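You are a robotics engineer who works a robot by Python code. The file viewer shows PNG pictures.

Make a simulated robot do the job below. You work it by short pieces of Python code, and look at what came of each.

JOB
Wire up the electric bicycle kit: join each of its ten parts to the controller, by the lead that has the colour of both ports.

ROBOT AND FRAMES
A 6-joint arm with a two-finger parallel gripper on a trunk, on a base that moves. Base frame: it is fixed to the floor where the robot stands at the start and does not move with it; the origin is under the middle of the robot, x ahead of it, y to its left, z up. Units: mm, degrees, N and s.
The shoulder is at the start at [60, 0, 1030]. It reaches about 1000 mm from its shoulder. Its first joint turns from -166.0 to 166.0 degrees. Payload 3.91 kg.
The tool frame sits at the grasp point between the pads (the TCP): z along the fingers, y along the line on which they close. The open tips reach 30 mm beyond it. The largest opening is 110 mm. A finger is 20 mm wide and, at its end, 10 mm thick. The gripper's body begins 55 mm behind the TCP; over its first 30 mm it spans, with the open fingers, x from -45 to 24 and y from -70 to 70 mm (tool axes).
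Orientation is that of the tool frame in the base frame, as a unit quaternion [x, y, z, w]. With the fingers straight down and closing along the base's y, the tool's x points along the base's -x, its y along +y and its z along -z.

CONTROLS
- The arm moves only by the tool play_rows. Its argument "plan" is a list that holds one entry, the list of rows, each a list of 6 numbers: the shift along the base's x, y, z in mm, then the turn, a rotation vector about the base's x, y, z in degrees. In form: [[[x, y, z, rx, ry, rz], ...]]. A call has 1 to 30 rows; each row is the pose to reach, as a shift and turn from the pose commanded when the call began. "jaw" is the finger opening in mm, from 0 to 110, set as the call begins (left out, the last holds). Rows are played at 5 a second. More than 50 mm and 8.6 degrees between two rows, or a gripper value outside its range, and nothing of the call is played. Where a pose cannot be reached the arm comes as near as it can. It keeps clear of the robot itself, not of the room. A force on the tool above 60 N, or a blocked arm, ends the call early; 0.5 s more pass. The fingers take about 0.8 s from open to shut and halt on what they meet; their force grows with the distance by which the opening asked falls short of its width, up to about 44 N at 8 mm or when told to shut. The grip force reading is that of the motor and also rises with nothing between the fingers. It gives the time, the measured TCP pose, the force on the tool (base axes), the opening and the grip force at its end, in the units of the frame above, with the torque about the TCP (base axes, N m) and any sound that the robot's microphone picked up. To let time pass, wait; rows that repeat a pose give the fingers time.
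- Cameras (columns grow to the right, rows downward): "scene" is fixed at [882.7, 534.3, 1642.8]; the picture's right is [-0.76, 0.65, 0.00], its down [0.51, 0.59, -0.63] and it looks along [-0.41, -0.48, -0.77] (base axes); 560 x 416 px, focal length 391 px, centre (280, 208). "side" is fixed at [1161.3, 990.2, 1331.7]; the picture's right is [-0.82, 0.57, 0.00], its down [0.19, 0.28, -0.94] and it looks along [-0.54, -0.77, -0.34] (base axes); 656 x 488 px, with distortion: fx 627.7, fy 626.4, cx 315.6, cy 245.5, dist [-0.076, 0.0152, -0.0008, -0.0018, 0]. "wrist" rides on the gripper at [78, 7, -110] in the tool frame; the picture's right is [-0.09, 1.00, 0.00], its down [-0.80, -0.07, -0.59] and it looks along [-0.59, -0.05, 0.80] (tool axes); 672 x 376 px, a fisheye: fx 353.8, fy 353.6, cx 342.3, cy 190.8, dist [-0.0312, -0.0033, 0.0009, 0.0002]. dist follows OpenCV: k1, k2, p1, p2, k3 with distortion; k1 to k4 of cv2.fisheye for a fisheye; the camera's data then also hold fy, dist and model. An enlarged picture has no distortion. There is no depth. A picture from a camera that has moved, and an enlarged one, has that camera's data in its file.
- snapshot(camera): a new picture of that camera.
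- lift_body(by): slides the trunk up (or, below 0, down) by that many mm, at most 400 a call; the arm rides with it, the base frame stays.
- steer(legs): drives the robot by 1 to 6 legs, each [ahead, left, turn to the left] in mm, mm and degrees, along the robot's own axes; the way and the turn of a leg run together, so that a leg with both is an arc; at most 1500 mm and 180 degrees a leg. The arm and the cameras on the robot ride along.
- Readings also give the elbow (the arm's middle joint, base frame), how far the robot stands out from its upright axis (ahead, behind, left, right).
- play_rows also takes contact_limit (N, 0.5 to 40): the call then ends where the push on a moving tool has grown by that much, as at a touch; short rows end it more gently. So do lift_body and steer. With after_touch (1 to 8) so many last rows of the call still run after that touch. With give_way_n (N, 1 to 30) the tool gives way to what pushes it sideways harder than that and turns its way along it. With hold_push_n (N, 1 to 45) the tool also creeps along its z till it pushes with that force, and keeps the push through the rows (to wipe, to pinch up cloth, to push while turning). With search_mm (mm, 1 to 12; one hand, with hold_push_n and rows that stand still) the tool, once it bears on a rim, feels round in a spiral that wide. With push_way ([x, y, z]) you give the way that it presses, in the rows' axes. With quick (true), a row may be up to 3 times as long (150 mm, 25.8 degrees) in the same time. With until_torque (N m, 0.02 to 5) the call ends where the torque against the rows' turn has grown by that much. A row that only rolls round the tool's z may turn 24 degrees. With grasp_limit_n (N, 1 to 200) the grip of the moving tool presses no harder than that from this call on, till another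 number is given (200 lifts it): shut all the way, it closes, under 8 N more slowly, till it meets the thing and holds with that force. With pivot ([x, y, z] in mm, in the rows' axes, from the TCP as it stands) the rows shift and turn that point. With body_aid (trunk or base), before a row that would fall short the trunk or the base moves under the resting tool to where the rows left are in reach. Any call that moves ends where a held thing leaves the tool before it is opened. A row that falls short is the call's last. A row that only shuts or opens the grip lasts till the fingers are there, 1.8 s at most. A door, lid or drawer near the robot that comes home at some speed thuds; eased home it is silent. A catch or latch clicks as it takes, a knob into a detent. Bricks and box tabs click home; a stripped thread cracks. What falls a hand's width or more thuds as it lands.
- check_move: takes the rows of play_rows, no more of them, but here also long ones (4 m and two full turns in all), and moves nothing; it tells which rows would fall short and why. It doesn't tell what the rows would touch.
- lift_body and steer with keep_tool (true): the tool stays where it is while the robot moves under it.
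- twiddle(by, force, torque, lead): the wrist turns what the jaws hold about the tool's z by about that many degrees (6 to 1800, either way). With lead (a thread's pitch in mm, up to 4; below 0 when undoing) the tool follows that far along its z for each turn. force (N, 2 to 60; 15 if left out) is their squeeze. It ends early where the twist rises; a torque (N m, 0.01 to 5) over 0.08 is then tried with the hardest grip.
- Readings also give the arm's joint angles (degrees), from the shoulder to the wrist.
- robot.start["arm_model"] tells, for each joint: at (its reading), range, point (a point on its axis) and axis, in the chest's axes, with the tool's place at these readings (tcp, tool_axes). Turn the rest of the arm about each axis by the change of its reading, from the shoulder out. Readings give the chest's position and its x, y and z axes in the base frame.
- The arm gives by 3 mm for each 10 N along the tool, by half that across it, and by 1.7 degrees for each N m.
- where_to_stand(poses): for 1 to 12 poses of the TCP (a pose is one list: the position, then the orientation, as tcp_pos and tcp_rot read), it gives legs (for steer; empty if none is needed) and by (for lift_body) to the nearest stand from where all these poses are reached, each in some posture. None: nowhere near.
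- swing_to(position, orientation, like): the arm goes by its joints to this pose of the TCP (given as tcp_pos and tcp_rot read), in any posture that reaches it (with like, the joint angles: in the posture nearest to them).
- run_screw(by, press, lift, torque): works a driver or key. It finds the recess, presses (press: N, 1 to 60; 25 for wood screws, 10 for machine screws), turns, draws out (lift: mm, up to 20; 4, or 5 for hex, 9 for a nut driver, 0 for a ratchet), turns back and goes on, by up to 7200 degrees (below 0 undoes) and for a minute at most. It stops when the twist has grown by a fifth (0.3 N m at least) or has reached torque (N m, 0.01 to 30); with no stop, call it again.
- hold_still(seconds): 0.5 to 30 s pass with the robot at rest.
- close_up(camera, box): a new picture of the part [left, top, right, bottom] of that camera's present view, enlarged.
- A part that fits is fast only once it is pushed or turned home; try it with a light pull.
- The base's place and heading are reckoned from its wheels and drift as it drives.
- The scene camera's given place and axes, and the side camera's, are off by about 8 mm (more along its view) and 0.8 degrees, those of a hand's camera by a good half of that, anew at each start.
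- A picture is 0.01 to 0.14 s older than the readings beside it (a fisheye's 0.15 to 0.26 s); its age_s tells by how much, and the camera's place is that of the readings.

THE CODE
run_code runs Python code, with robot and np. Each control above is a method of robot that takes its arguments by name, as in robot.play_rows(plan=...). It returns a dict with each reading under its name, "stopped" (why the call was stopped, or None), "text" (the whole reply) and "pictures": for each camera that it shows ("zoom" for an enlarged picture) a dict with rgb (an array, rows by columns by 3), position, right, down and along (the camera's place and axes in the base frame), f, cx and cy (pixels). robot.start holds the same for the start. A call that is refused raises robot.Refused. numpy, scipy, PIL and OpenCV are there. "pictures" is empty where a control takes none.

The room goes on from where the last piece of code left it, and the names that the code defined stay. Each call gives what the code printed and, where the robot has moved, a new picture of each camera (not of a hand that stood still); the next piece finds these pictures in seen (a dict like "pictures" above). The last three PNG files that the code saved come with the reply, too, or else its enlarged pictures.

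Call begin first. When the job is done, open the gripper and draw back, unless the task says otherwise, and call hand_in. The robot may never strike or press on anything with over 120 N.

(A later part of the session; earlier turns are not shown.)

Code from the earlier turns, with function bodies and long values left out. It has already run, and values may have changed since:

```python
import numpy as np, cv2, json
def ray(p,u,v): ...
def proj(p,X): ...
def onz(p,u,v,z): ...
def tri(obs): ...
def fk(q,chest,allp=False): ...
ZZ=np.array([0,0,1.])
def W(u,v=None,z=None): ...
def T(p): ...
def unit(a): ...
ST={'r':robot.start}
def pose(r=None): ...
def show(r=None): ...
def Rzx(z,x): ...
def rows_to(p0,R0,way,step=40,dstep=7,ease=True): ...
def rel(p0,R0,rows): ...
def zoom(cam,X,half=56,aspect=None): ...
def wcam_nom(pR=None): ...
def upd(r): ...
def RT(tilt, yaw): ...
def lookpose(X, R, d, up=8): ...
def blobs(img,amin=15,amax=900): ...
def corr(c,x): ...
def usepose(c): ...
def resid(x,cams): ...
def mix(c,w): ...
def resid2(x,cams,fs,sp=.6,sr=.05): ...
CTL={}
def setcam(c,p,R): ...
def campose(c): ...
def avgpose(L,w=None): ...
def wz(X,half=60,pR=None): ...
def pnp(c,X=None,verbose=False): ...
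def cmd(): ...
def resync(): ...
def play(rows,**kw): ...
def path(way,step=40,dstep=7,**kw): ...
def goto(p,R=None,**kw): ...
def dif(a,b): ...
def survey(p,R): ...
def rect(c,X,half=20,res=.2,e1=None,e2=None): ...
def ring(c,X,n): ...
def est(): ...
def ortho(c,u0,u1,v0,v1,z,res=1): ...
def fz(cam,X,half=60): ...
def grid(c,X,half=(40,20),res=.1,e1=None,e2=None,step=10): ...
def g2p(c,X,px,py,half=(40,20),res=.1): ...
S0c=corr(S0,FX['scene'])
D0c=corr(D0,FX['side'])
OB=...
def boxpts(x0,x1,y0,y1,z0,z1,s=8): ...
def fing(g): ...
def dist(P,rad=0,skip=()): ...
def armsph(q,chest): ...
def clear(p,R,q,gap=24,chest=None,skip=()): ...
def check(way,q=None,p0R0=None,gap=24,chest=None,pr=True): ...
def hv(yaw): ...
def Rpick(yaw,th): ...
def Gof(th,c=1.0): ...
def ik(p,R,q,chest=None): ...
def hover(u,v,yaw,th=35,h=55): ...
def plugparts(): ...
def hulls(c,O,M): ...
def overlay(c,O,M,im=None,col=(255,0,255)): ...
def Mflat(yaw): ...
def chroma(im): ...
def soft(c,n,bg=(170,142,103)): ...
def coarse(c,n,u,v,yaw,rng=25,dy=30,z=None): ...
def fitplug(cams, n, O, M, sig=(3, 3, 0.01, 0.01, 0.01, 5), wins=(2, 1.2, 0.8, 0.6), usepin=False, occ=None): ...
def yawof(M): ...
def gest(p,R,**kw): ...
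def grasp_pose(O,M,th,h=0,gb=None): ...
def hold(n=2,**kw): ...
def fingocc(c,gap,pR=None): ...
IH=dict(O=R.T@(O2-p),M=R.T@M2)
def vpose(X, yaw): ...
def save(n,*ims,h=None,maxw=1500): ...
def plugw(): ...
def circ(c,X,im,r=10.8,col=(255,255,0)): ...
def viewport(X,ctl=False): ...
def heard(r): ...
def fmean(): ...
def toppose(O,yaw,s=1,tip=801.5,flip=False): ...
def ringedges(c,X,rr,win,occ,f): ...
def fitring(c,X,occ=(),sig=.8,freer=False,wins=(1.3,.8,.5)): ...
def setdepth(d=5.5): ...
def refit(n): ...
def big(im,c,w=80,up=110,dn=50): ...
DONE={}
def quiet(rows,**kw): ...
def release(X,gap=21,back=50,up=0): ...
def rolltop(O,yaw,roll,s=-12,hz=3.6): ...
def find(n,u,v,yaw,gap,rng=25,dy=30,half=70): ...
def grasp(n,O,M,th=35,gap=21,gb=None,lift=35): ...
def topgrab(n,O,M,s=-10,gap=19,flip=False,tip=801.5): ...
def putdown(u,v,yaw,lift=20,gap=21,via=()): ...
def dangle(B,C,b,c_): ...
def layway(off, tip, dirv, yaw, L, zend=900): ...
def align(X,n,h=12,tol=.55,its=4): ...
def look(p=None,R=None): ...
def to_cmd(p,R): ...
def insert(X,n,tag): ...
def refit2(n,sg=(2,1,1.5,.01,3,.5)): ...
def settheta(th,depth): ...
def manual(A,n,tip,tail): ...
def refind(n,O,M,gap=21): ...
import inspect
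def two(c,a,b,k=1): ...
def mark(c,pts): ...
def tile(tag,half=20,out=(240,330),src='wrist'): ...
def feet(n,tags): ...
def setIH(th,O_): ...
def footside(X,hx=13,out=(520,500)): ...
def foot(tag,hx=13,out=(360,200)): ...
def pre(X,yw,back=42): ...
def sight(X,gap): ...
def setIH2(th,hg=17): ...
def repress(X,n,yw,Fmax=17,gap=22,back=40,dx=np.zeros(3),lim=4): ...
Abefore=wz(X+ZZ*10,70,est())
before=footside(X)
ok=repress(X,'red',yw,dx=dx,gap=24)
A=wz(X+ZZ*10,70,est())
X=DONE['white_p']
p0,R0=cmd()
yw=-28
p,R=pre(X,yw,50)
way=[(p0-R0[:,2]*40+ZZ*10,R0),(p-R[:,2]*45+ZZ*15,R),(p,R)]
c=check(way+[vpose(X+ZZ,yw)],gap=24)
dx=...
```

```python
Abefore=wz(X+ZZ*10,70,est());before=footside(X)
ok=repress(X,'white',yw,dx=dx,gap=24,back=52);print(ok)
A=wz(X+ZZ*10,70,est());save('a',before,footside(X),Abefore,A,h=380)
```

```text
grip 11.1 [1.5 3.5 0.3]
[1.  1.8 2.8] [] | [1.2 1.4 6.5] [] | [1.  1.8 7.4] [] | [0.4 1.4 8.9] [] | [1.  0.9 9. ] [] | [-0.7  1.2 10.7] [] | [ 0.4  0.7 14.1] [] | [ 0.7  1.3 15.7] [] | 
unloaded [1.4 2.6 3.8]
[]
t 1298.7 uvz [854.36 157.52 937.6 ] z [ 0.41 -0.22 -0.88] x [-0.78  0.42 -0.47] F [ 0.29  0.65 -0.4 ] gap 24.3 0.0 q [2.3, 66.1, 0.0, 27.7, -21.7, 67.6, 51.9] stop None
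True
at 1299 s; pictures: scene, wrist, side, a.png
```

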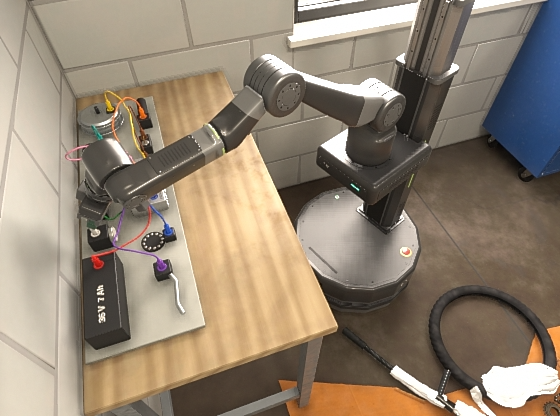

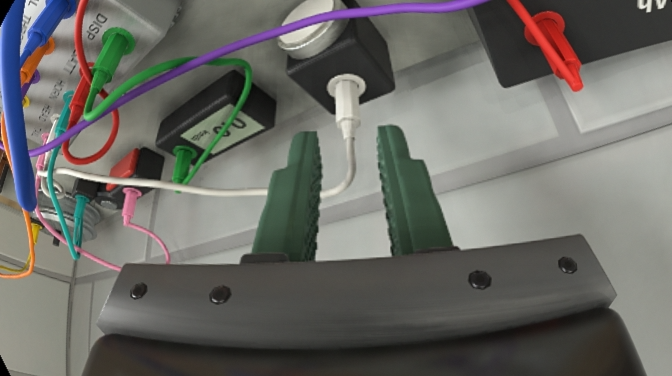

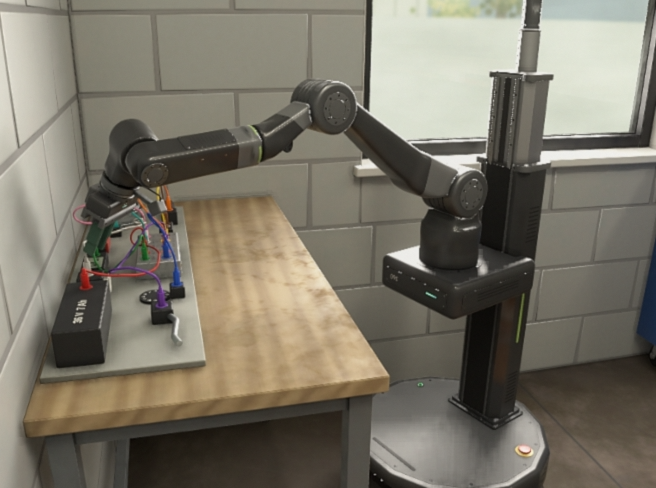

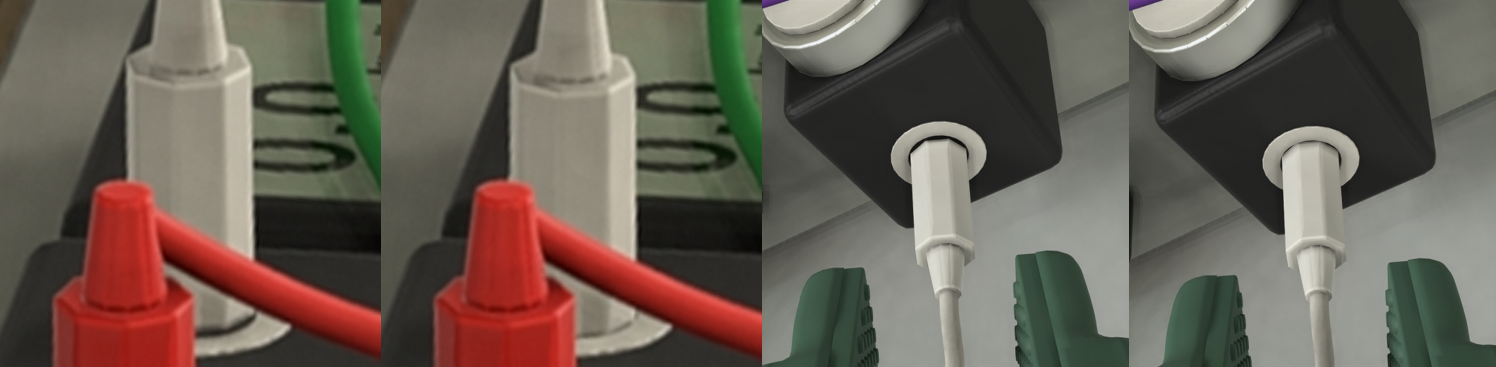

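```python
p0,R0=cmd();VW=[]
Xc=W(775,-15,915)
def viewpose(X,tilt,yaw,dist):
    R=RT(tilt,yaw);d=R@unit(np.array([-.59,-.05,.80]));return X-d*dist-R@np.array([78,7,-110.]),R
path([(p0-R0[:,2]*50+ZZ*20,R0)],step=15,contact_limit=4)
hold(3,jaw=100)
for tilt,yaw,d in ((15,-50,330),(-8,-5,300),(25,0,330),(12,50,330)):
    p,R=viewpose(Xc,tilt,yaw,d);p0,R0=cmd();c=check([(p,R)],gap=100);print(T(p))
    if c['ok'] and c['c'][0][0]>10:
        path([(p,R)],step=30,dstep=7);upd(robot.hold_still(seconds=.7));look();VW.append(wz(Xc,170,est()))
save('a',*VW[:2],h=700);save('b',*VW[2:],h=700)
```

```text
chk err 0.0 margin 25 step 4 min|q6| 73 [(3.2, 'bluarch'), (69.8, 'bluarch'), (109.6, 'bluarch')] qend [  3.  42.   0.  55. -14.  78.  71.]
[ 683.48  108.97 1034.52]
chk err 0.0 margin 9 step 4 min|q6| 73 [(12.0, 'bluarch'), (72.9, 'bluarch'), (108.5, 'bluarch')] qend [ 18.  50.   0.  32.   1. 106.   9.]
[ 695.39    0.07 1058.75]
chk err 0.0 margin 9 step 7 min|q6| 45 [(51.9, 'brownarch'), (115.8, 'brownarch'), (153.7, 'yelarch')] qend [16. 25.  0. 86. -3. 45.  7.]
[ 602.79   -5.42 1005.99]
chk err 0.0 margin 30 step 7 min|q6| 44 [(22.9, 'brownarch'), (103.5, 'brownarch'), (144.1, 'brownarch')] qend [ 32.  42.   0.  48.  10.  85. -61.]
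[ 672.96 -121.7  1042.4 ]
at 1311 s; pictures: scene, wrist, side, a.png, b.png
```

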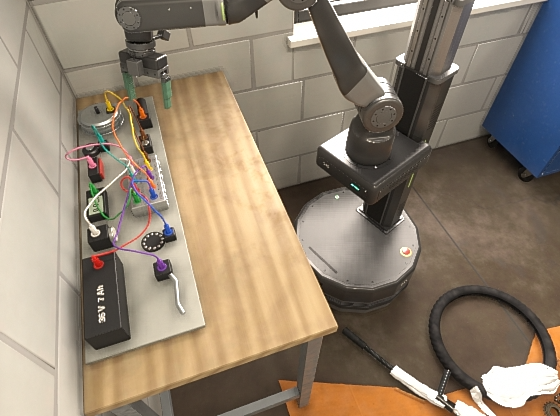

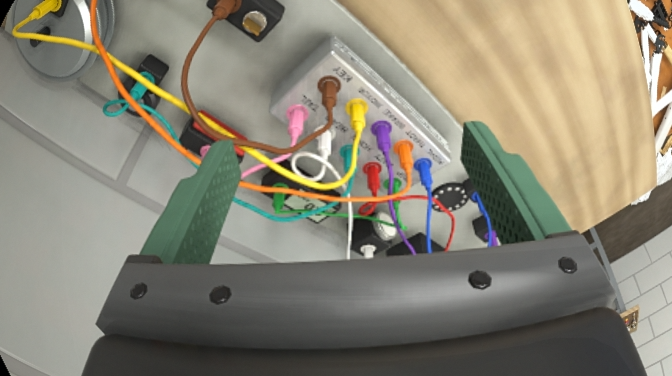

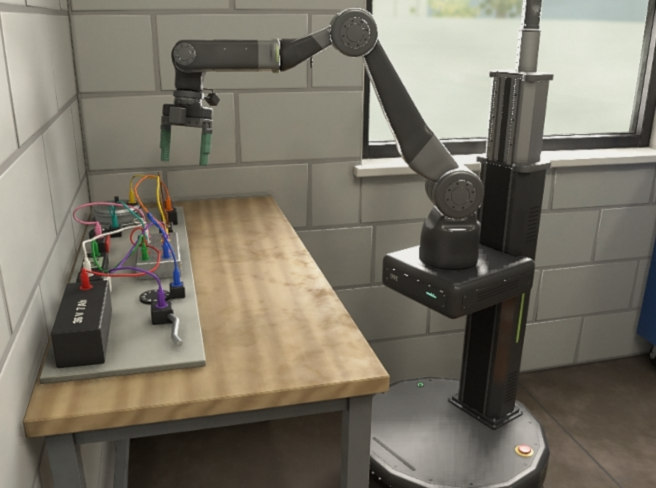

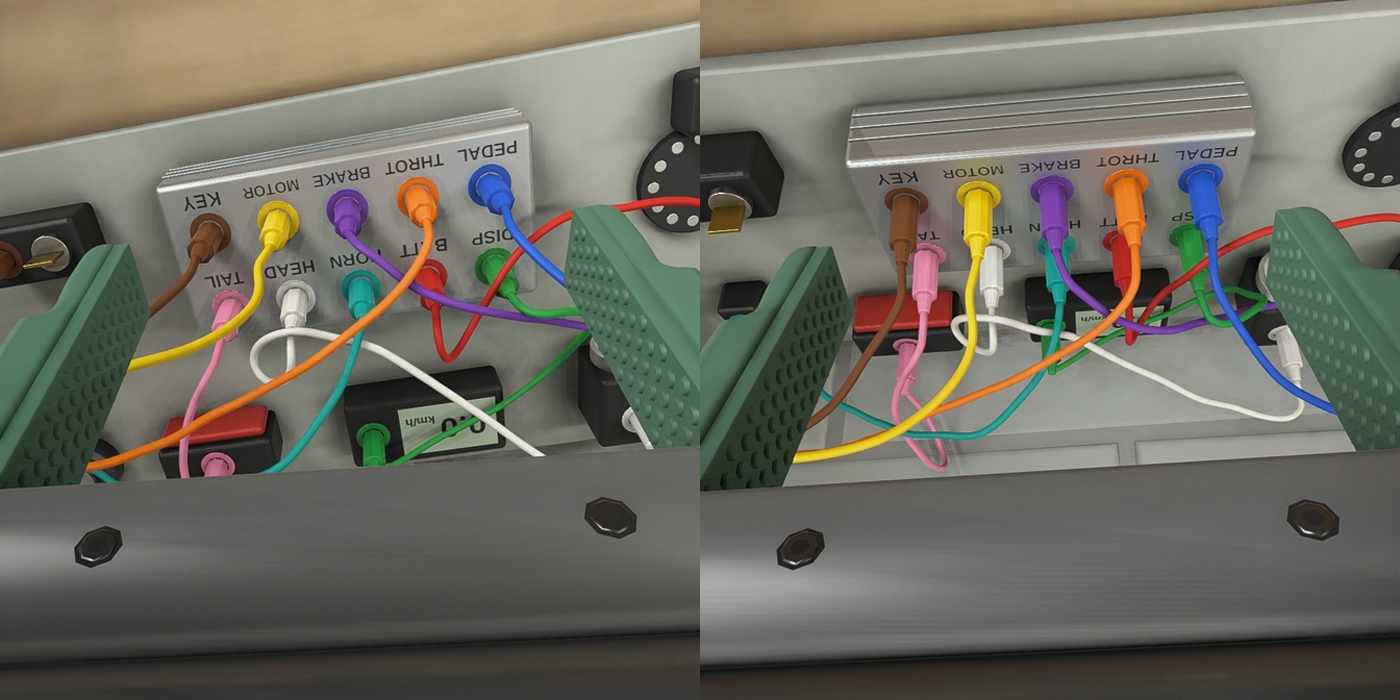

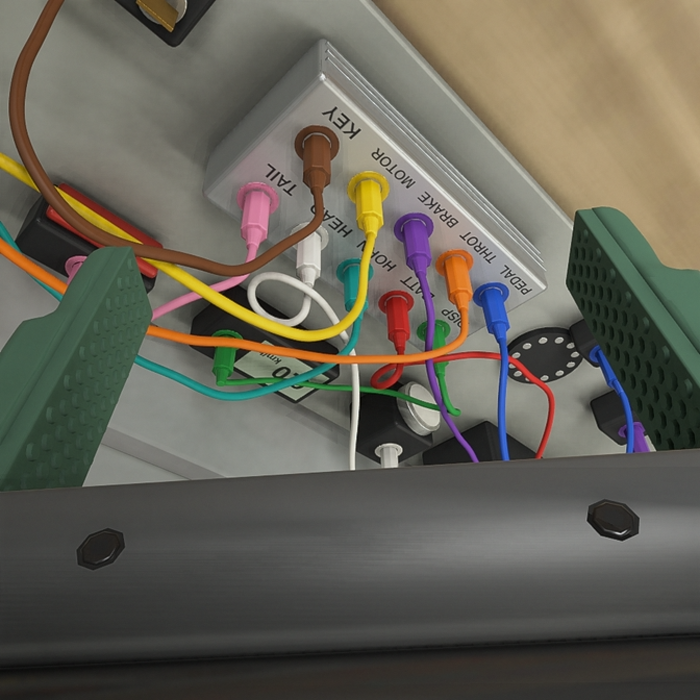

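```python
PA=dict(orange=[(428,222),(432,250),(418,280),(385,312),(340,345),(290,378),(240,405),(180,433),(130,455),(90,467)],
purple=[(350,232),(365,250),(400,272),(440,292),(490,310),(540,320),(585,326)],
yellow=[(270,245),(260,265),(257,295),(240,322),(200,347),(160,360),(130,366)],brown=[(200,262),(185,282),(165,302),(150,312)],
white=[(290,325),(292,350),(288,378),(270,382),(254,365),(262,342),(290,331),(330,332),(370,345),(420,372),(480,412),(540,453)],
teal=[(360,315),(358,345),(350,385),(325,425),(295,453),(268,470)],pink=[(222,330),(208,355),(195,390),(186,430),(185,475)],
red=[(436,305),(438,335),(448,359),(465,340),(490,295),(520,250),(560,218),(620,204),(700,202)],blue=[(505,215),(515,240),(540,268),(562,283)])
PB=dict(orange=[(1135,250),(1133,285),(1115,315),(1080,342),(1030,370),(980,392),(940,410),(880,432),(830,447)],
purple=[(1060,250),(1065,275),(1085,302),(1120,322),(1165,330),(1220,320),(1275,306)],
yellow=[(978,255),(972,300),(972,350),(955,390),(920,420),(870,443),(800,456)],brown=[(902,265),(897,310),(880,350),(850,390),(815,420)],
white=[(993,310),(992,335),(985,352),(965,345),(953,328),(962,316),(1000,320),(1060,333),(1110,350),(1170,380),(1230,408)],
teal=[(1058,300),(1058,340),(1048,385),(1020,418),(980,434),(930,433)],pink=[(922,312),(912,340),(905,380),(895,405)],
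red=[(1125,290),(1128,320),(1130,342),(1140,325),(1160,290),(1200,257),(1250,232),(1340,219)],blue=[(1213,240),(1215,280),(1235,330),(1270,375),(1305,400),(1335,412)])
PC=dict(orange=[(462,305),(462,335),(445,355),(400,360),(330,357),(260,350),(200,340),(150,331),(30,270)],purple=[(422,275),(428,310),(432,360),(443,405),(475,458)],
yellow=[(371,235),(366,270),(355,310),(335,332),(305,337),(260,322),(210,295),(150,260),(70,205),(0,158)],
brown=[(318,190),(317,220),(285,245),(240,268),(190,265),(130,248),(70,220),(30,165),(17,100),(35,40),(52,0)],
white=[(308,280),(306,305),(290,322),(265,315),(251,292),(265,277),(295,280),(325,305),(345,335),(355,380),(354,465)],
teal=[(356,310),(355,345),(335,368),(280,388),(230,397),(185,385),(140,360)],pink=[(252,255),(240,278),(200,298),(155,316)],
red=[(400,350),(392,380),(375,383),(378,368),(420,360),(480,355),(535,375),(552,405),(540,455)],blue=[(499,340),(503,380),(505,455)])
print([v['rgb'].shape for v in VW])
from scipy.spatial import cKDTree
def dens(P,st=1.):
    P=np.array(P,float);s=np.r_[0,np.cumsum(np.linalg.norm(np.diff(P,axis=0),axis=1))];t=np.arange(0,s[-1],st);return np.stack([np.interp(t,s,P[:,i]) for i in range(P.shape[1])],1)
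k=VW[0]['rgb'].shape[0]/700;CAB={}
for n in PB:
    ta=cKDTree(dens(PA[n])*k);tc=cKDTree(dens(PC[n])*k);out=[]
    for b in dens(PB[n],18):
        o,d=ray(VW[1],(b[0]-700)*k,b[1]*k);d=unit(d);P=o+np.arange(200,460,1.)[:,None]*d
        ea=ta.query(proj(VW[0],P))[0];ec=tc.query(proj(VW[2],P))[0];e=np.minimum(ea,14)**2+np.minimum(ec,14)**2
        if out: e=e+(np.maximum(0,np.linalg.norm(P-out[-1],axis=1)-14)*.8)**2
        else: e=e+np.linalg.norm(P-(CTL[n]+ZZ*37),axis=1)**2
        out.append(P[e.argmin()])
    CAB[n]=np.array(out);print(n,[tuple(T(x).round().astype(int).tolist()) for x in out])
```

```text
[(672, 672, 3), (672, 672, 3), (672, 672, 3)]
orange [(732, 29, 890), (733, 27, 899), (734, 26, 908), (741, 22, 911), (751, 17, 913), (754, 10, 917), (759, 3, 920), (761, -4, 923), (765, -12, 925), (768, -20, 928), (771, -28, 930), (775, -37, 931), (777, -45, 934), (780, -54, 936), (782, -62, 938), (784, -71, 941), (785, -80, 943), (788, -89, 945), (790, -98, 947), (792, -107, 948), (794, -116, 950), (793, -124, 953)]
purple [(730, -6, 888), (731, -5, 898), (733, -2, 905), (735, 3, 912), (740, 9, 915), (745, 16, 917), (750, 24, 918), (756, 32, 917), (761, 41, 916), (768, 51, 912), (774, 61, 907), (781, 72, 902), (787, 83, 897), (794, 94, 891), (798, 106, 886)]
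yellow [(730, -44, 888), (731, -45, 897), (732, -46, 906), (733, -47, 914), (736, -47, 922), (738, -47, 930), (738, -49, 938), (740, -52, 945), (740, -56, 952), (740, -62, 957), (740, -67, 962), (739, -74, 966), (739, -80, 969), (737, -86, 973), (740, -95, 973), (740, -102, 974), (740, -109, 975), (738, -116, 977)]
brown [(731, -79, 890), (730, -79, 900), (730, -80, 909), (733, -82, 917), (735, -85, 924), (736, -88, 931), (734, -92, 939), (743, -99, 941), (742, -103, 948), (738, -107, 955), (735, -111, 962)]
white [(775, -43, 890), (767, -42, 905), (761, -43, 919), (766, -50, 917), (765, -58, 912), (778, -63, 895), (776, -55, 892), (772, -45, 897), (771, -36, 900), (772, -27, 902), (775, -18, 904), (780, -10, 904), (786, -1, 904), (793, 8, 905), (800, 17, 905), (809, 26, 906), (818, 35, 907), (827, 45, 908), (837, 55, 909), (848, 66, 910), (854, 76, 913), (846, 82, 922)]
teal [(774, -9, 887), (774, -9, 898), (774, -10, 909), (780, -12, 915), (787, -15, 922), (792, -18, 929), (799, -25, 933), (803, -31, 939), (807, -40, 941), (812, -50, 942), (818, -60, 942), (829, -72, 936), (833, -84, 934)]
pink [(774, -80, 889), (771, -82, 900), (773, -84, 910), (779, -87, 916), (790, -92, 921), (803, -98, 924)]
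red [(774, 26, 884), (775, 26, 895), (779, 27, 903), (782, 27, 910), (796, 35, 893), (800, 41, 881), (793, 46, 876), (794, 54, 867), (780, 60, 870), (771, 66, 870), (761, 72, 872), (755, 79, 873), (753, 87, 870), (747, 94, 873), (746, 102, 873), (745, 110, 873), (744, 119, 873), (745, 127, 872)]
blue [(733, 65, 887), (733, 64, 897), (734, 63, 906), (735, 64, 914), (739, 66, 921), (742, 68, 928), (745, 72, 934), (747, 76, 940), (753, 82, 944), (757, 87, 949), (748, 89, 958), (737, 90, 967), (726, 92, 975)]
at 1311 s; pictures: none, as the robot has not moved
```

```python
def tw(L): return np.array([W(*x) for x in L])
CAB['white']=tw([(775,-43,888),(779,-43,902),(788,-47,912),(789,-58,910),(781,-64,900),(774,-57,895),(771,-45,897),(771,-36,900),(772,-27,902),(775,-18,904),(786,-1,904),(809,26,906),(848,66,910),(880,125,918)])
CAB['blue']=tw([(732,65,888),(735,64,914),(745,72,934),(757,87,949),(760,110,950),(745,140,935),(722,170,905),(714,183,875)])
CAB['yellow']=np.vstack([CAB['yellow'],tw([(745,-160,975),(752,-200,970),(780,-300,950)])])
CAB['brown']=tw([(731,-79,888),(731,-80,909),(736,-88,931),(741,-103,950),(744,-125,975),(745,-155,982),(740,-185,950),(731,-197,900),(729,-197,880)])
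CAB['orange']=np.vstack([CAB['orange'],tw([(795,-180,965),(775,-240,970),(730,-285,930)])])
CAB['teal']=np.vstack([CAB['teal'][:11],tw([(830,-100,935),(845,-170,910)])]);CAB['pink']=np.vstack([CAB['pink'],tw([(850,-100,930),(900,-100,925)])])
CP={n:dens(CAB[n],2) for n in CAB}
def sbox(Q,lo,hi):
    d=np.maximum(np.array(lo)-Q,Q-np.array(hi));return np.linalg.norm(np.maximum(d,0),axis=1)+np.minimum(d.max(1),0)
def handd(P,p,R,g):
    Q=(P-p)@R;Qa=Q.copy();Qa[:,1]=np.abs(Qa[:,1])
    f=np.minimum(sbox(Qa,[-10,g/2,8],[10,g/2+10,30]),sbox(Qa,[-10,g/2,-55],[10,g/2+17,8]))
    b=np.minimum.reduce([sbox(Q,[-24,-70,-85],[24,70,-55]),sbox(Q,[-45,-25,-110],[24,25,-62]),sbox(Q,[-40,-55,-200],[40,55,-85]),sbox(Q,[58,-15,-135],[100,30,-92])])
    return f,b
def gpose(X,th,yaw,hg=18,zp=22):
    R=RT(th,yaw);return X+ZZ*hg-R@np.array([0,0,zp]),R
def spose(X,th,yaw):
    R=RT(th,yaw);return X+ZZ*26.5-R@np.array([9*np.sign(th),0,29.5]),R
PL={n:dens([CTL[n],CTL[n]+ZZ*26],2) for n in CTL}
def score(n,pR,g):
    tot=0;w={}
    for m in CP:
        f,b=handd(CP[m],*pR,g);d=min(f.min(),b.min())-1.8
        if d<0: w[m]=(round(float(f.min()-1.8)),round(float(b.min()-1.8)))
        tot+=np.maximum(0,2.5-f).sum()*2+np.maximum(0,2.5-b).sum()*.5
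    pd=min(min(x.min() for x in handd(PL[m],*pR,g))-6.5 for m in PL if m!=n)
    return tot,pd,w
for n in ['white','teal','pink','red']:
    for mode,fn,g_ in (('grip',gpose,17),('shoulder',spose,9)):
        res=[]
        for th in (0,10,20,30,40,50):
            for yaw in range(-180,180,10):
                tot,pd,w=score(n,fn(CTL[n],th,yaw),g_)
                if pd>3: res.append((round(tot),th,yaw,round(pd),w))
        res.sort(key=lambda x:x[0]);print(n,mode)
        for r_ in res[:4]: print('   ',r_)
        for r_ in [x for x in res if abs(x[2])<=90][:3]: print('  f',r_)
```

```text
white grip
    (2, 50, 0, 8, {'yellow': (3, -1)})
    (17, 50, 10, 5, {'yellow': (0, -3), 'brown': (1, -3)})
    (34, 50, -170, 5, {'teal': (7, -1), 'pink': (14, -5)})
    (49, 40, 0, 8, {'yellow': (3, -7), 'brown': (9, -4)})
  f (2, 50, 0, 8, {'yellow': (3, -1)})
  f (17, 50, 10, 5, {'yellow': (0, -3), 'brown': (1, -3)})
  f (49, 40, 0, 8, {'yellow': (3, -7), 'brown': (9, -4)})
white shoulder
    (121, 30, -70, 14, {'white': (-2, 35), 'teal': (-3, 30), 'blue': (75, -4)})
    (124, 20, -70, 11, {'white': (-5, 46)})
    (125, 10, 110, 9, {'yellow': (12, -10), 'white': (-4, 48)})
    (128, 20, -80, 13, {'white': (-6, 46), 'teal': (-1, 24)})
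  f (121, 30, -70, 14, {'white': (-2, 35), 'teal': (-3, 30), 'blue': (75, -4)})
  f (124, 20, -70, 11, {'white': (-5, 46)})
  f (128, 20, -80, 13, {'white': (-6, 46), 'teal': (-1, 24)})
teal grip
    (0, 20, -130, 7, {})
    (10, 20, -140, 3, {})
    (16, 20, -40, 3, {'orange': (-1, 21), 'red': (-1, 32)})
    (32, 50, -180, 8, {'white': (-2, -3), 'teal': (6, -3)})
  f (16, 20, -40, 3, {'orange': (-1, 21), 'red': (-1, 32)})
  f (37, 20, -50, 7, {'orange': (-2, 21), 'red': (-2, 30)})
  f (39, 50, 0, 8, {'purple': (-4, 18)})
teal shoulder
    (49, 40, -150, 14, {'white': (-4, 24)})
    (61, 40, -140, 14, {'white': (-3, 7), 'red': (-2, 41)})
    (62, 40, -40, 14, {'orange': (-3, 27), 'white': (-1, 65), 'blue': (27, -5)})
    (65, 50, -150, 12, {'white': (-3, 11)})
  f (62, 40, -40, 14, {'orange': (-3, 27), 'white': (-1, 65), 'blue': (27, -5)})
  f (96, 40, -30, 15, {'orange': (-4, 27), 'purple': (0, 28), 'blue': (32, -7)})
  f (106, 40, -50, 15, {'orange': (-4, 27), 'white': (-2, 56), 'blue': (25, 0)})
pink grip
    (2, 50, 0, 8, {'yellow': (5, -1)})
    (26, 50, 10, 7, {'brown': (-1, -2)})
    (76, 10, -120, 13, {'orange': (-3, 1), 'yellow': (14, -9), 'teal': (11, -2)})
    (83, 20, -110, 13, {'orange': (-2, 3), 'yellow': (15, -6), 'white': (-1, 24), 'teal': (3, -7)})
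  f (2, 50, 0, 8, {'yellow': (5, -1)})
  f (26, 50, 10, 7, {'brown': (-1, -2)})
  f (141, 50, -10, 5, {'yellow': (-2, -2), 'brown': (-3, 7)})
pink shoulder
    (32, 30, -100, 23, {'orange': (-2, 13)})
    (46, 30, -110, 22, {'orange': (-4, 14)})
    (56, 50, 10, 15, {'yellow': (14, -3), 'brown': (-3, 4), 'pink': (-1, 60)})
    (83, 50, -40, 11, {'white': (-4, 34), 'pink': (-2, 64)})
  f (56, 50, 10, 15, {'yellow': (14, -3), 'brown': (-3, 4), 'pink': (-1, 60)})
  f (83, 50, -40, 11, {'white': (-4, 34), 'pink': (-2, 64)})
  f (107, 30, -90, 23, {'orange': (-5, 13), 'white': (-1, 38), 'pink': (0, 50)})
red grip
    (5, 0, -20, 5, {'orange': (-1, 12)})
    (5, 0, 160, 5, {'orange': (-1, 12)})
    (5, 10, 170, 6, {'white': (-1, 29)})
    (16, 10, 160, 4, {'red': (-2, 35)})
  f (5, 0, -20, 5, {'orange': (-1, 12)})
  f (19, 0, -30, 6, {'orange': (-1, 15), 'red': (-1, 35)})
  f (27, 0, -10, 6, {'purple': (-3, 27)})
red shoulder
    (7, 10, 150, 11, {'orange': (0, 25)})
    (10, 10, 140, 8, {'red': (-1, 51)})
    (11, 20, 170, 15, {'purple': (0, 52)})
    (14, 30, -180, 15, {'white': (0, 34)})
  f (15, 0, -20, 13, {'red': (-1, 51)})
  f (20, 0, -10, 15, {'purple': (-1, 43)})
  f (26, 10, 0, 15, {'purple': (-2, 39), 'red': (0, 53)})
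at 1311 s; pictures: none, as the robot has not moved
```

```python
for n in ['pink','white','teal','red']:
    res=[]
    for th in (46,48,50,52,54):
        for yaw in (-6,-3,0,3,6):
            tot,pd,w=score(n,gpose(CTL[n],th,yaw),17);res.append((round(tot),th,yaw,round(pd,1),w))
    res.sort(key=lambda x:x[0]);print(n,res[:4])
ch=np.array(ST['r']['chest position']);print(ch,{k:v for k,v in ST['r'].items() if 'stand' in k or 'ahead' in k or 'out' in k})
for dz in (0,-80,-150):
    for n in ['pink','white','teal','red']:
        p,R=gpose(CTL[n],51,0);way=[(p-R[:,2]*110,R),(p,R)]
        q=np.array([20,40,0,80,0,15,0.]);q,e=ik(*way[0],q,ch+[0,0,dz]);q2,e2=ik(p,R,q,ch+[0,0,dz]);print(dz,n,q.round(),q2.round(),round(e,2),round(e2,2))
```

```text
pink [(0, 50, 3, np.float64(8.5), {}), (0, 52, -3, np.float64(7.2), {}), (0, 52, 0, np.float64(8.2), {}), (0, 52, 3, np.float64(7.3), {})]
white [(0, 50, -3, np.float64(7.1), {}), (0, 52, -3, np.float64(7.2), {}), (0, 52, 0, np.float64(8.2), {}), (0, 52, 3, np.float64(7.1), {})]
teal [(7, 54, -3, np.float64(6.1), {'purple': (-1, 18)}), (10, 54, -6, np.float64(5.1), {'orange': (-1, 17)}), (15, 54, 0, np.float64(7.4), {'purple': (-2, 19)}), (17, 52, -3, np.float64(7.2), {'purple': (-2, 18)})]
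red [(3, 54, -3, np.float64(6.1), {'orange': (0, 20)}), (6, 54, 0, np.float64(7.4), {'purple': (-1, 19)}), (11, 52, -3, np.float64(7.2), {'orange': (-1, 20), 'purple': (0, 20)}), (14, 52, 0, np.float64(8.2), {'purple': (-2, 18)})]
[  0.5  -0.9 949.6] {'stands out': [625.0, 280.0, 280.0, 431.0]}
0 pink [ 26.  33.   0.  88.  26.   9. -29.] [ 26.  48.   0.  75.  27.   7. -30.] 0.03 0.0
0 white [ 21.  34.   0.  95. -10.   1.  10.] [21. 48.  0. 80. -4.  0.  4.] 0.15 0.7
0 teal [ 17.  33.   0.  95. -10.   2.  12.] [ 17.  48.   0.  82. -10.  -1.  12.] 18.8 18.92
0 red [ 16.  34.   0.  98. -43.   0.  47.] [ 15.  48.   0.  81. -11.   1.  15.] 27.09 24.45
-80 pink [ 26.  27.   0.  85.  11.  17. -14.] [ 25.  42.   0.  74.  12.  14. -14.] 0.01 0.0
-80 white [21. 27.  0. 88. -1. 14.  1.] [21. 41.  0. 77. -1. 11.  1.] 0.0 0.0
-80 teal [ 17.  27.   0.  91. -17.  12.  20.] [ 18.  41.   0.  81. -22.   8.  24.] 0.01 0.02
-80 red [ 13.  27.   0.  94. -36.  10.  40.] [ 16.  42.   0.  85. -57.   4.  60.] 0.01 0.07
-150 pink [25. 23.  0. 79.  7. 27. -9.] [25. 37.  0. 70.  7. 22. -9.] 0.03 0.0
-150 white [21. 22.  0. 82. -1. 25.  1.] [21. 37.  0. 72. -1. 20.  1.] 0.02 0.0
-150 teal [16. 22.  0. 83. -9. 24. 11.] [ 17.  36.   0.  74. -10.  19.  12.] 0.04 0.0
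-150 red [ 12.  22.   0.  85. -18.  23.  22.] [ 14.  36.   0.  76. -19.  18.  23.] 0.0 0.0
at 1311 s; pictures: none, as the robot has not moved
```

```python
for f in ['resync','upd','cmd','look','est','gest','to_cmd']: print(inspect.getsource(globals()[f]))
way=[(W(600,-90,1050),RT(25,20))];c=check(way,gap=100)
if c['ok']: path(way,step=25);look();show()
Xb,e=tri([(S0c,317,152),(D0c,383,255)]);print('trunk corner',T(Xb),e)
```

```text
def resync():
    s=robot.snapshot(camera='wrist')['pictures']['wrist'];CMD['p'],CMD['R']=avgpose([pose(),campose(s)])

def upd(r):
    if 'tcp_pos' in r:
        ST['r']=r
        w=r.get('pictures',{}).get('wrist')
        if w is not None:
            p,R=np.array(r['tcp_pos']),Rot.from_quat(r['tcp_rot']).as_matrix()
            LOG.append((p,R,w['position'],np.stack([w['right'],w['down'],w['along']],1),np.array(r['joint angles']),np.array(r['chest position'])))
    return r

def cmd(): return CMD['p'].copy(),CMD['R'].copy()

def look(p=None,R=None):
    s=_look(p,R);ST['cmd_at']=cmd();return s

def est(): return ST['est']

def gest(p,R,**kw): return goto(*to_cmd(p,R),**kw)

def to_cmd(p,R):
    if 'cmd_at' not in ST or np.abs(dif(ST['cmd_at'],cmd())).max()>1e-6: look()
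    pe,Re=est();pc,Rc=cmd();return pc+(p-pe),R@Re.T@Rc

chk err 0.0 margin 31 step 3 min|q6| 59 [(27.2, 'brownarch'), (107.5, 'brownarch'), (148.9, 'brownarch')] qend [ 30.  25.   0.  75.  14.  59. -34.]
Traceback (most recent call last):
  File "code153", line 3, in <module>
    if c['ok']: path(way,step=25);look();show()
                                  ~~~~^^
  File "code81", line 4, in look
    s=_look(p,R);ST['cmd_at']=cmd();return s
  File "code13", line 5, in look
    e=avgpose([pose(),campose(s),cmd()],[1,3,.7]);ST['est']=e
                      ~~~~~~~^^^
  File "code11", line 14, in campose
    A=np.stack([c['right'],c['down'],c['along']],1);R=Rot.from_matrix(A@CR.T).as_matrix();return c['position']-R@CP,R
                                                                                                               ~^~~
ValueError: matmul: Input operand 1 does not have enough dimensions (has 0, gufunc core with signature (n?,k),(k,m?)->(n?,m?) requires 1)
at 1312 s; pictures: scene, wrist, side
```

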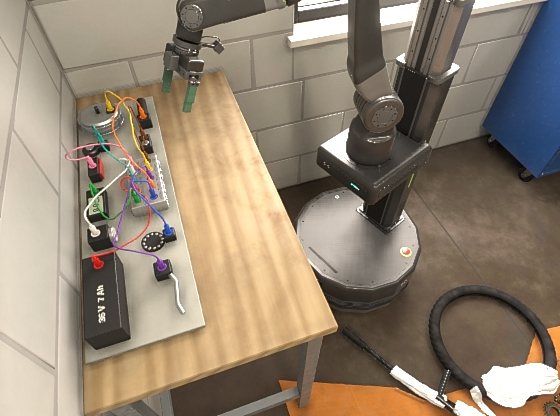

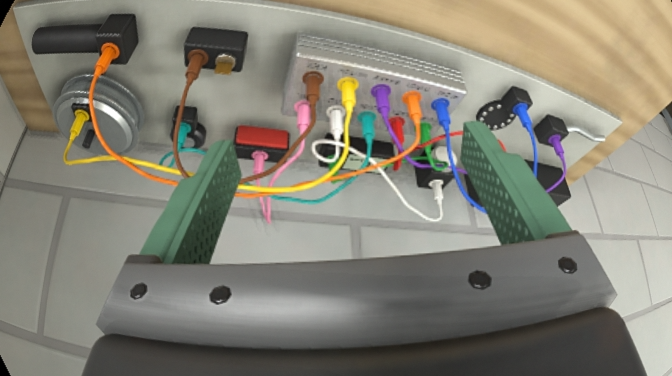

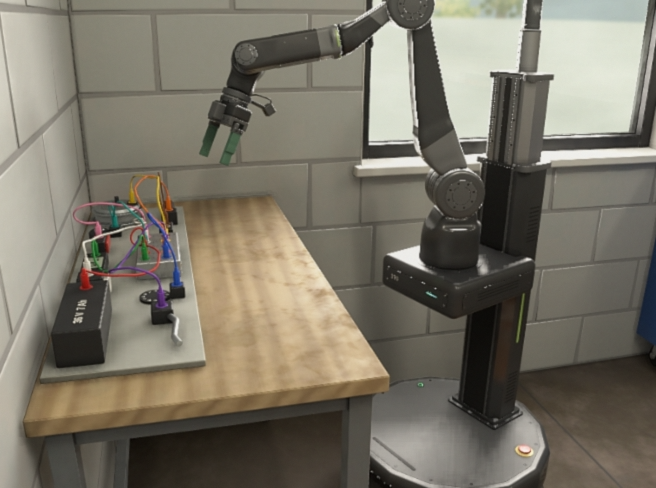

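```python
import linecache,re,types
CABP=CP
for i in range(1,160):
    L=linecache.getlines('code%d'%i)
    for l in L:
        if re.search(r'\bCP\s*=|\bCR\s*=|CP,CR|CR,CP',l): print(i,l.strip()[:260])
def names(co):
    s=set(co.co_names)
    for c_ in co.co_consts:
        if isinstance(c_,types.CodeType): s|=names(c_)
    return s
new={'PA','PB','PC','PL','CAB','CP','k','tw','sbox','score','gpose','spose','pre','sight','two','mark','foot','feet','tile','dens','viewpose','VW','Xc','res','handd','setIH','setIH2','footside','repress','out','ta','tc','o','d','P','e','ea','ec','b','n','g','g_','fn','mode','ch','q','S','A1','piv','t','a','y','th','pts','fp','yp','fo','yo','before','t1','tot','pd','w','dz','names','L','l','i'}
for nm,f in list(globals().items()):
    if isinstance(f,types.FunctionType) and f.__code__.co_filename.startswith('code') and int(f.__code__.co_filename[4:])<113:
        u_=names(f.__code__)&new
        if u_: print(nm,f.__code__.co_filename,u_)
```

```text
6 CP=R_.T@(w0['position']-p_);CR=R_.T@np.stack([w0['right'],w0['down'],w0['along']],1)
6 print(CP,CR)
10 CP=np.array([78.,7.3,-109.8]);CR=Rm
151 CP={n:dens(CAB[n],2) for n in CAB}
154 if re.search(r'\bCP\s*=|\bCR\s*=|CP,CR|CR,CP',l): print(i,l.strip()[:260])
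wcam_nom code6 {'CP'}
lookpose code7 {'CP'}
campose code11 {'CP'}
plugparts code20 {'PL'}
at 1312 s; pictures: none, as the robot has not moved
```

```python
PLUGP=PL
CP=np.array([78.,7.3,-109.8]);PL=dict(w=12.5,L=26.2,pin=9.5,sr=10.)
def score(n,pR,g):
    tot=0;w={}
    for m in CABP:
        f,b=handd(CABP[m],*pR,g);d=min(f.min(),b.min())-1.8
        if d<0: w[m]=(round(float(f.min()-1.8)),round(float(b.min()-1.8)))
        tot+=np.maximum(0,2.5-f).sum()*2+np.maximum(0,2.5-b).sum()*.5
    pd=min(min(x.min() for x in handd(PLUGP[m],*pR,g))-6.5 for m in PLUGP if m!=n)
    return tot,pd,w
upd(robot.hold_still(seconds=.5));look();show();print(T(est()[0]),T(cmd()[0]))
Xb,e=tri([(S0c,317,152),(D0c,383,255)]);print('trunk corner',T(Xb),e)
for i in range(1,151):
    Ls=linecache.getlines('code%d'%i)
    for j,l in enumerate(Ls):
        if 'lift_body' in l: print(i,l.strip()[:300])
```

```text
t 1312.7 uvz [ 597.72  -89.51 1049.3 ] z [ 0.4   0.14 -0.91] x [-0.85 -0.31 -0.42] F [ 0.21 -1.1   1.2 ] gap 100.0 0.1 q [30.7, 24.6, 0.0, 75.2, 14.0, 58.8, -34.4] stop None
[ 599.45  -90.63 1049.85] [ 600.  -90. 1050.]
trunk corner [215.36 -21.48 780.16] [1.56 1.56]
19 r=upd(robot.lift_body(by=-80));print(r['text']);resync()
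at 1313 s; pictures: scene, wrist, side
```

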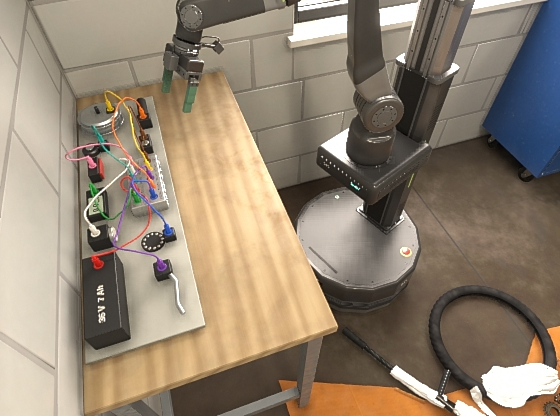

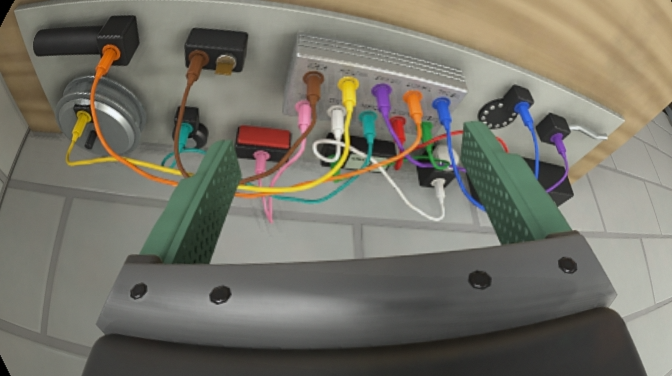

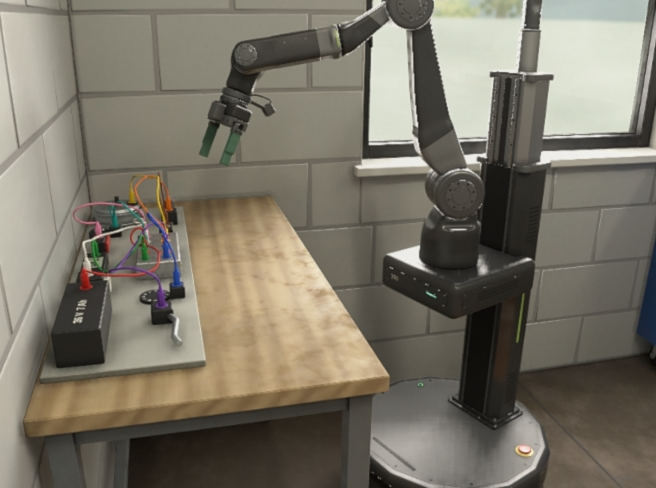

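```python
r=upd(robot.lift_body(by=-150));print(r['stopped'],r['chest position']);upd(robot.hold_still(seconds=.6));resync();look();show()
hold(4,jaw=18)
def setIH3(th,hg=18):
    setIH2(th,hg)
setIH3(51);X=DONE['white_c'];yw=-2
p,R=vpose(X+ZZ*1.5,yw);way=[(W(620,-45,960),RT(45,0)),(p-R[:,2]*115,R)]
c=check(way,gap=18);print(T(p),T(R[:,2]),T(p-R[:,2]*115))
if c['ok']:
    path(way,step=20);dx=sight(X,18)
```

```text
None [0.3, -1.0, 800.4]
t 1315.7 uvz [597.92 -90.29 899.6 ] z [ 0.4   0.14 -0.91] x [-0.85 -0.31 -0.42] F [0.19 0.07 0.  ] gap 100.0 0.0 q [30.7, 24.6, 0.0, 75.2, 14.0, 58.8, -34.5] stop None
chk err 0.0 margin 56 step 6 min|q6| 25 [(8.4, 'purp1'), (87.1, 'brownarch'), (119.8, 'purp1')] qend [20. 22.  0. 83. -7. 25.  8.]
[757.55 -42.64 885.15] [ 0.78 -0.03 -0.63] [668.23 -39.52 957.52]
t 1320.1 uvz [668.64 -39.8  957.1 ] z [ 0.78 -0.02 -0.63] x [-0.63  0.02 -0.78] F [-0.39  0.17  0.2 ] gap 18.3 0.1 q [20.1, 21.7, 0.0, 82.5, -5.1, 24.8, 6.7] stop None
ring shift [ 0.19 -1.22  0.08] bias [ 0.73 -0.    0.  ] n 40 med 0.36
at 1320 s; pictures: scene, wrist, side, a.png
```

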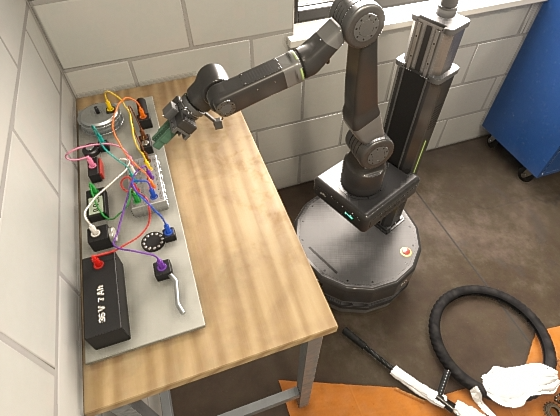

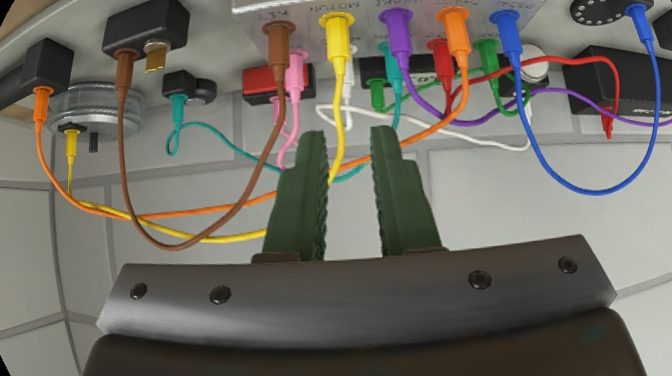

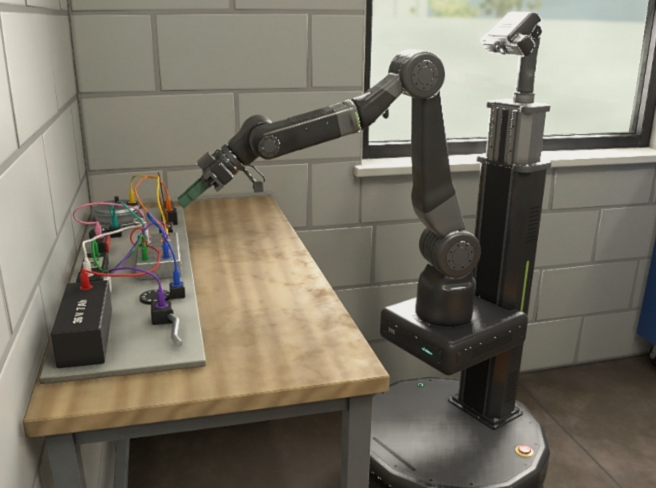

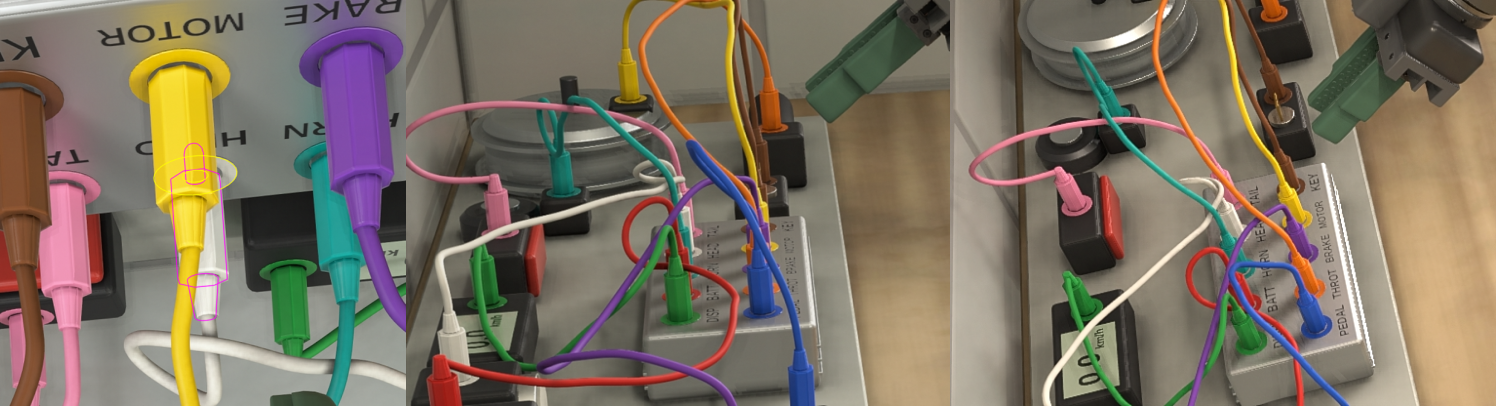

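```python
yw=2;p,R=vpose(X+ZZ*1.5+dx*[.7,.7,0],yw)
path([to_cmd(p-R[:,2]*105,R)],step=10,contact_limit=3);upd(robot.hold_still(seconds=.5));look()
r=path([to_cmd(p-R[:,2]*42,R)],step=10,contact_limit=3);dx=sight(X,18)
A=wz(CTL['yellow']+ZZ*10,70,est());print(T(fitring(A,CTL['yellow'],hulls(A,CTL['yellow']+ZZ*.5,R@IH['M']))),T(dx))
```

```text
t 1325.0 uvz [724.56 -45.14 910.6 ] z [ 0.78  0.02 -0.63] x [-0.63 -0.02 -0.78] F [-0.22  0.02  0.3 ] gap 18.3 0.0 q [22.0, 31.0, 0.0, 75.0, 5.5, 23.1, -7.0] stop None
ring shift [ 0.06  0.47 -0.23] bias [-0.05 -0.    0.  ] n 42 med 0.48
ring shift [-0.04  0.49 -0.24] bias [-0. -0.  0.] n 77 med 0.25
[-0.04  0.49 -0.24] [ 0.06  0.47 -0.23]
at 1325 s; pictures: scene, wrist, side, a.png
```

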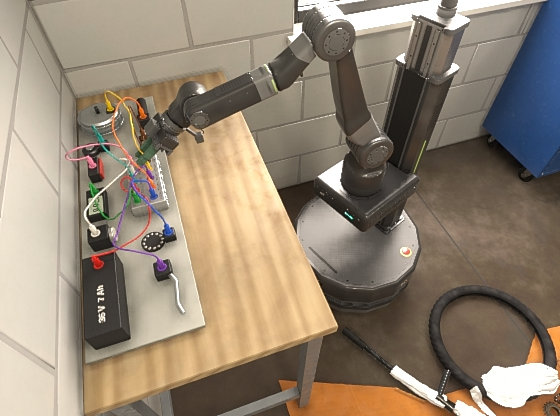

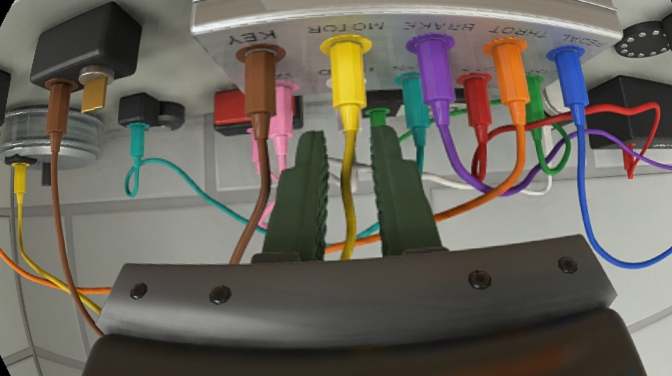

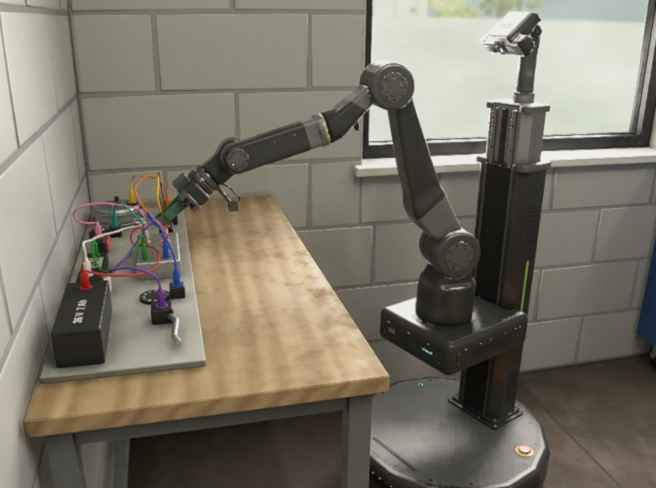

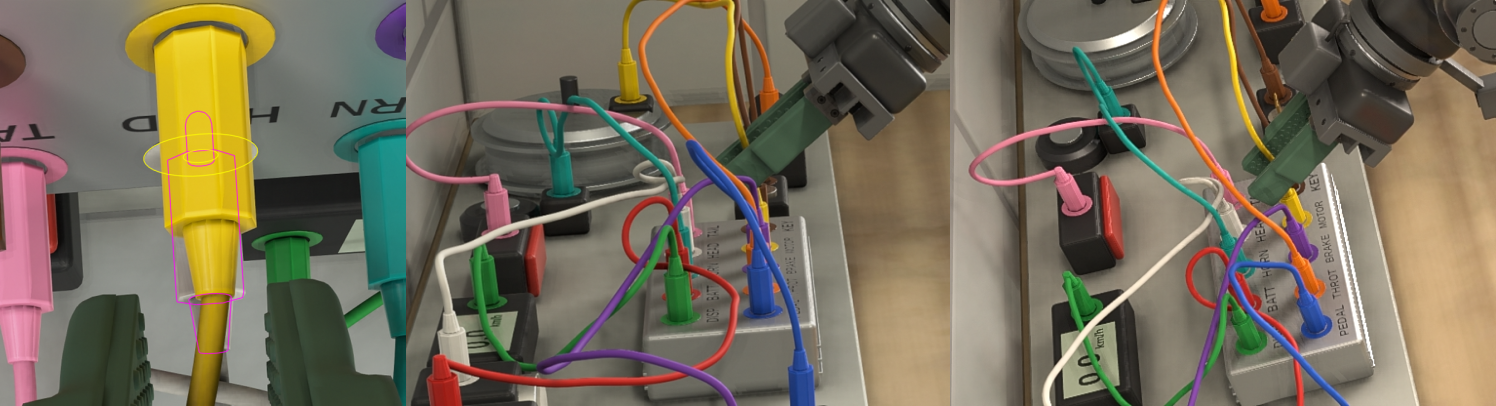

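```python
ok=repress(X,'white',yw,dx=dx,gap=18,back=45);print(ok)
save('a',wz(X+ZZ*15,90,est()),fz('side',X+ZZ*30,60),fz('scene',X+ZZ*30,60),h=460)
```

```text
grip 11.1 [ 0.7 -1.5  2.2]
[-0.5 -0.2  2.7] [] | [-0.2 -0.6  4. ] [] | [ 0.4 -0.9  7.2] [] | [ 0.9 -0.6  8.5] [] | [-0.7 -2.3  8.8] [] | [ 0.6 -0.4 11.6] [] | [-0.3 -0.6 12.1] [] | [-0.7 -2.5 13.7] [] | [ 0.  -3.1 14.5] [] | [ 1.3 -1.7 17.8] [] | 
unloaded [-0.2 -2.5  4.9]
[]
t 1348.0 uvz [722.18 -43.7  908.5 ] z [ 0.78  0.03 -0.62] x [-0.62 -0.02 -0.78] F [-0.13  0.06 -0.2 ] gap 18.2 0.0 q [21.9, 30.9, 0.0, 76.0, 5.5, 21.7, -6.7] stop None
True
at 1348 s; pictures: scene, wrist, side, a.png
```

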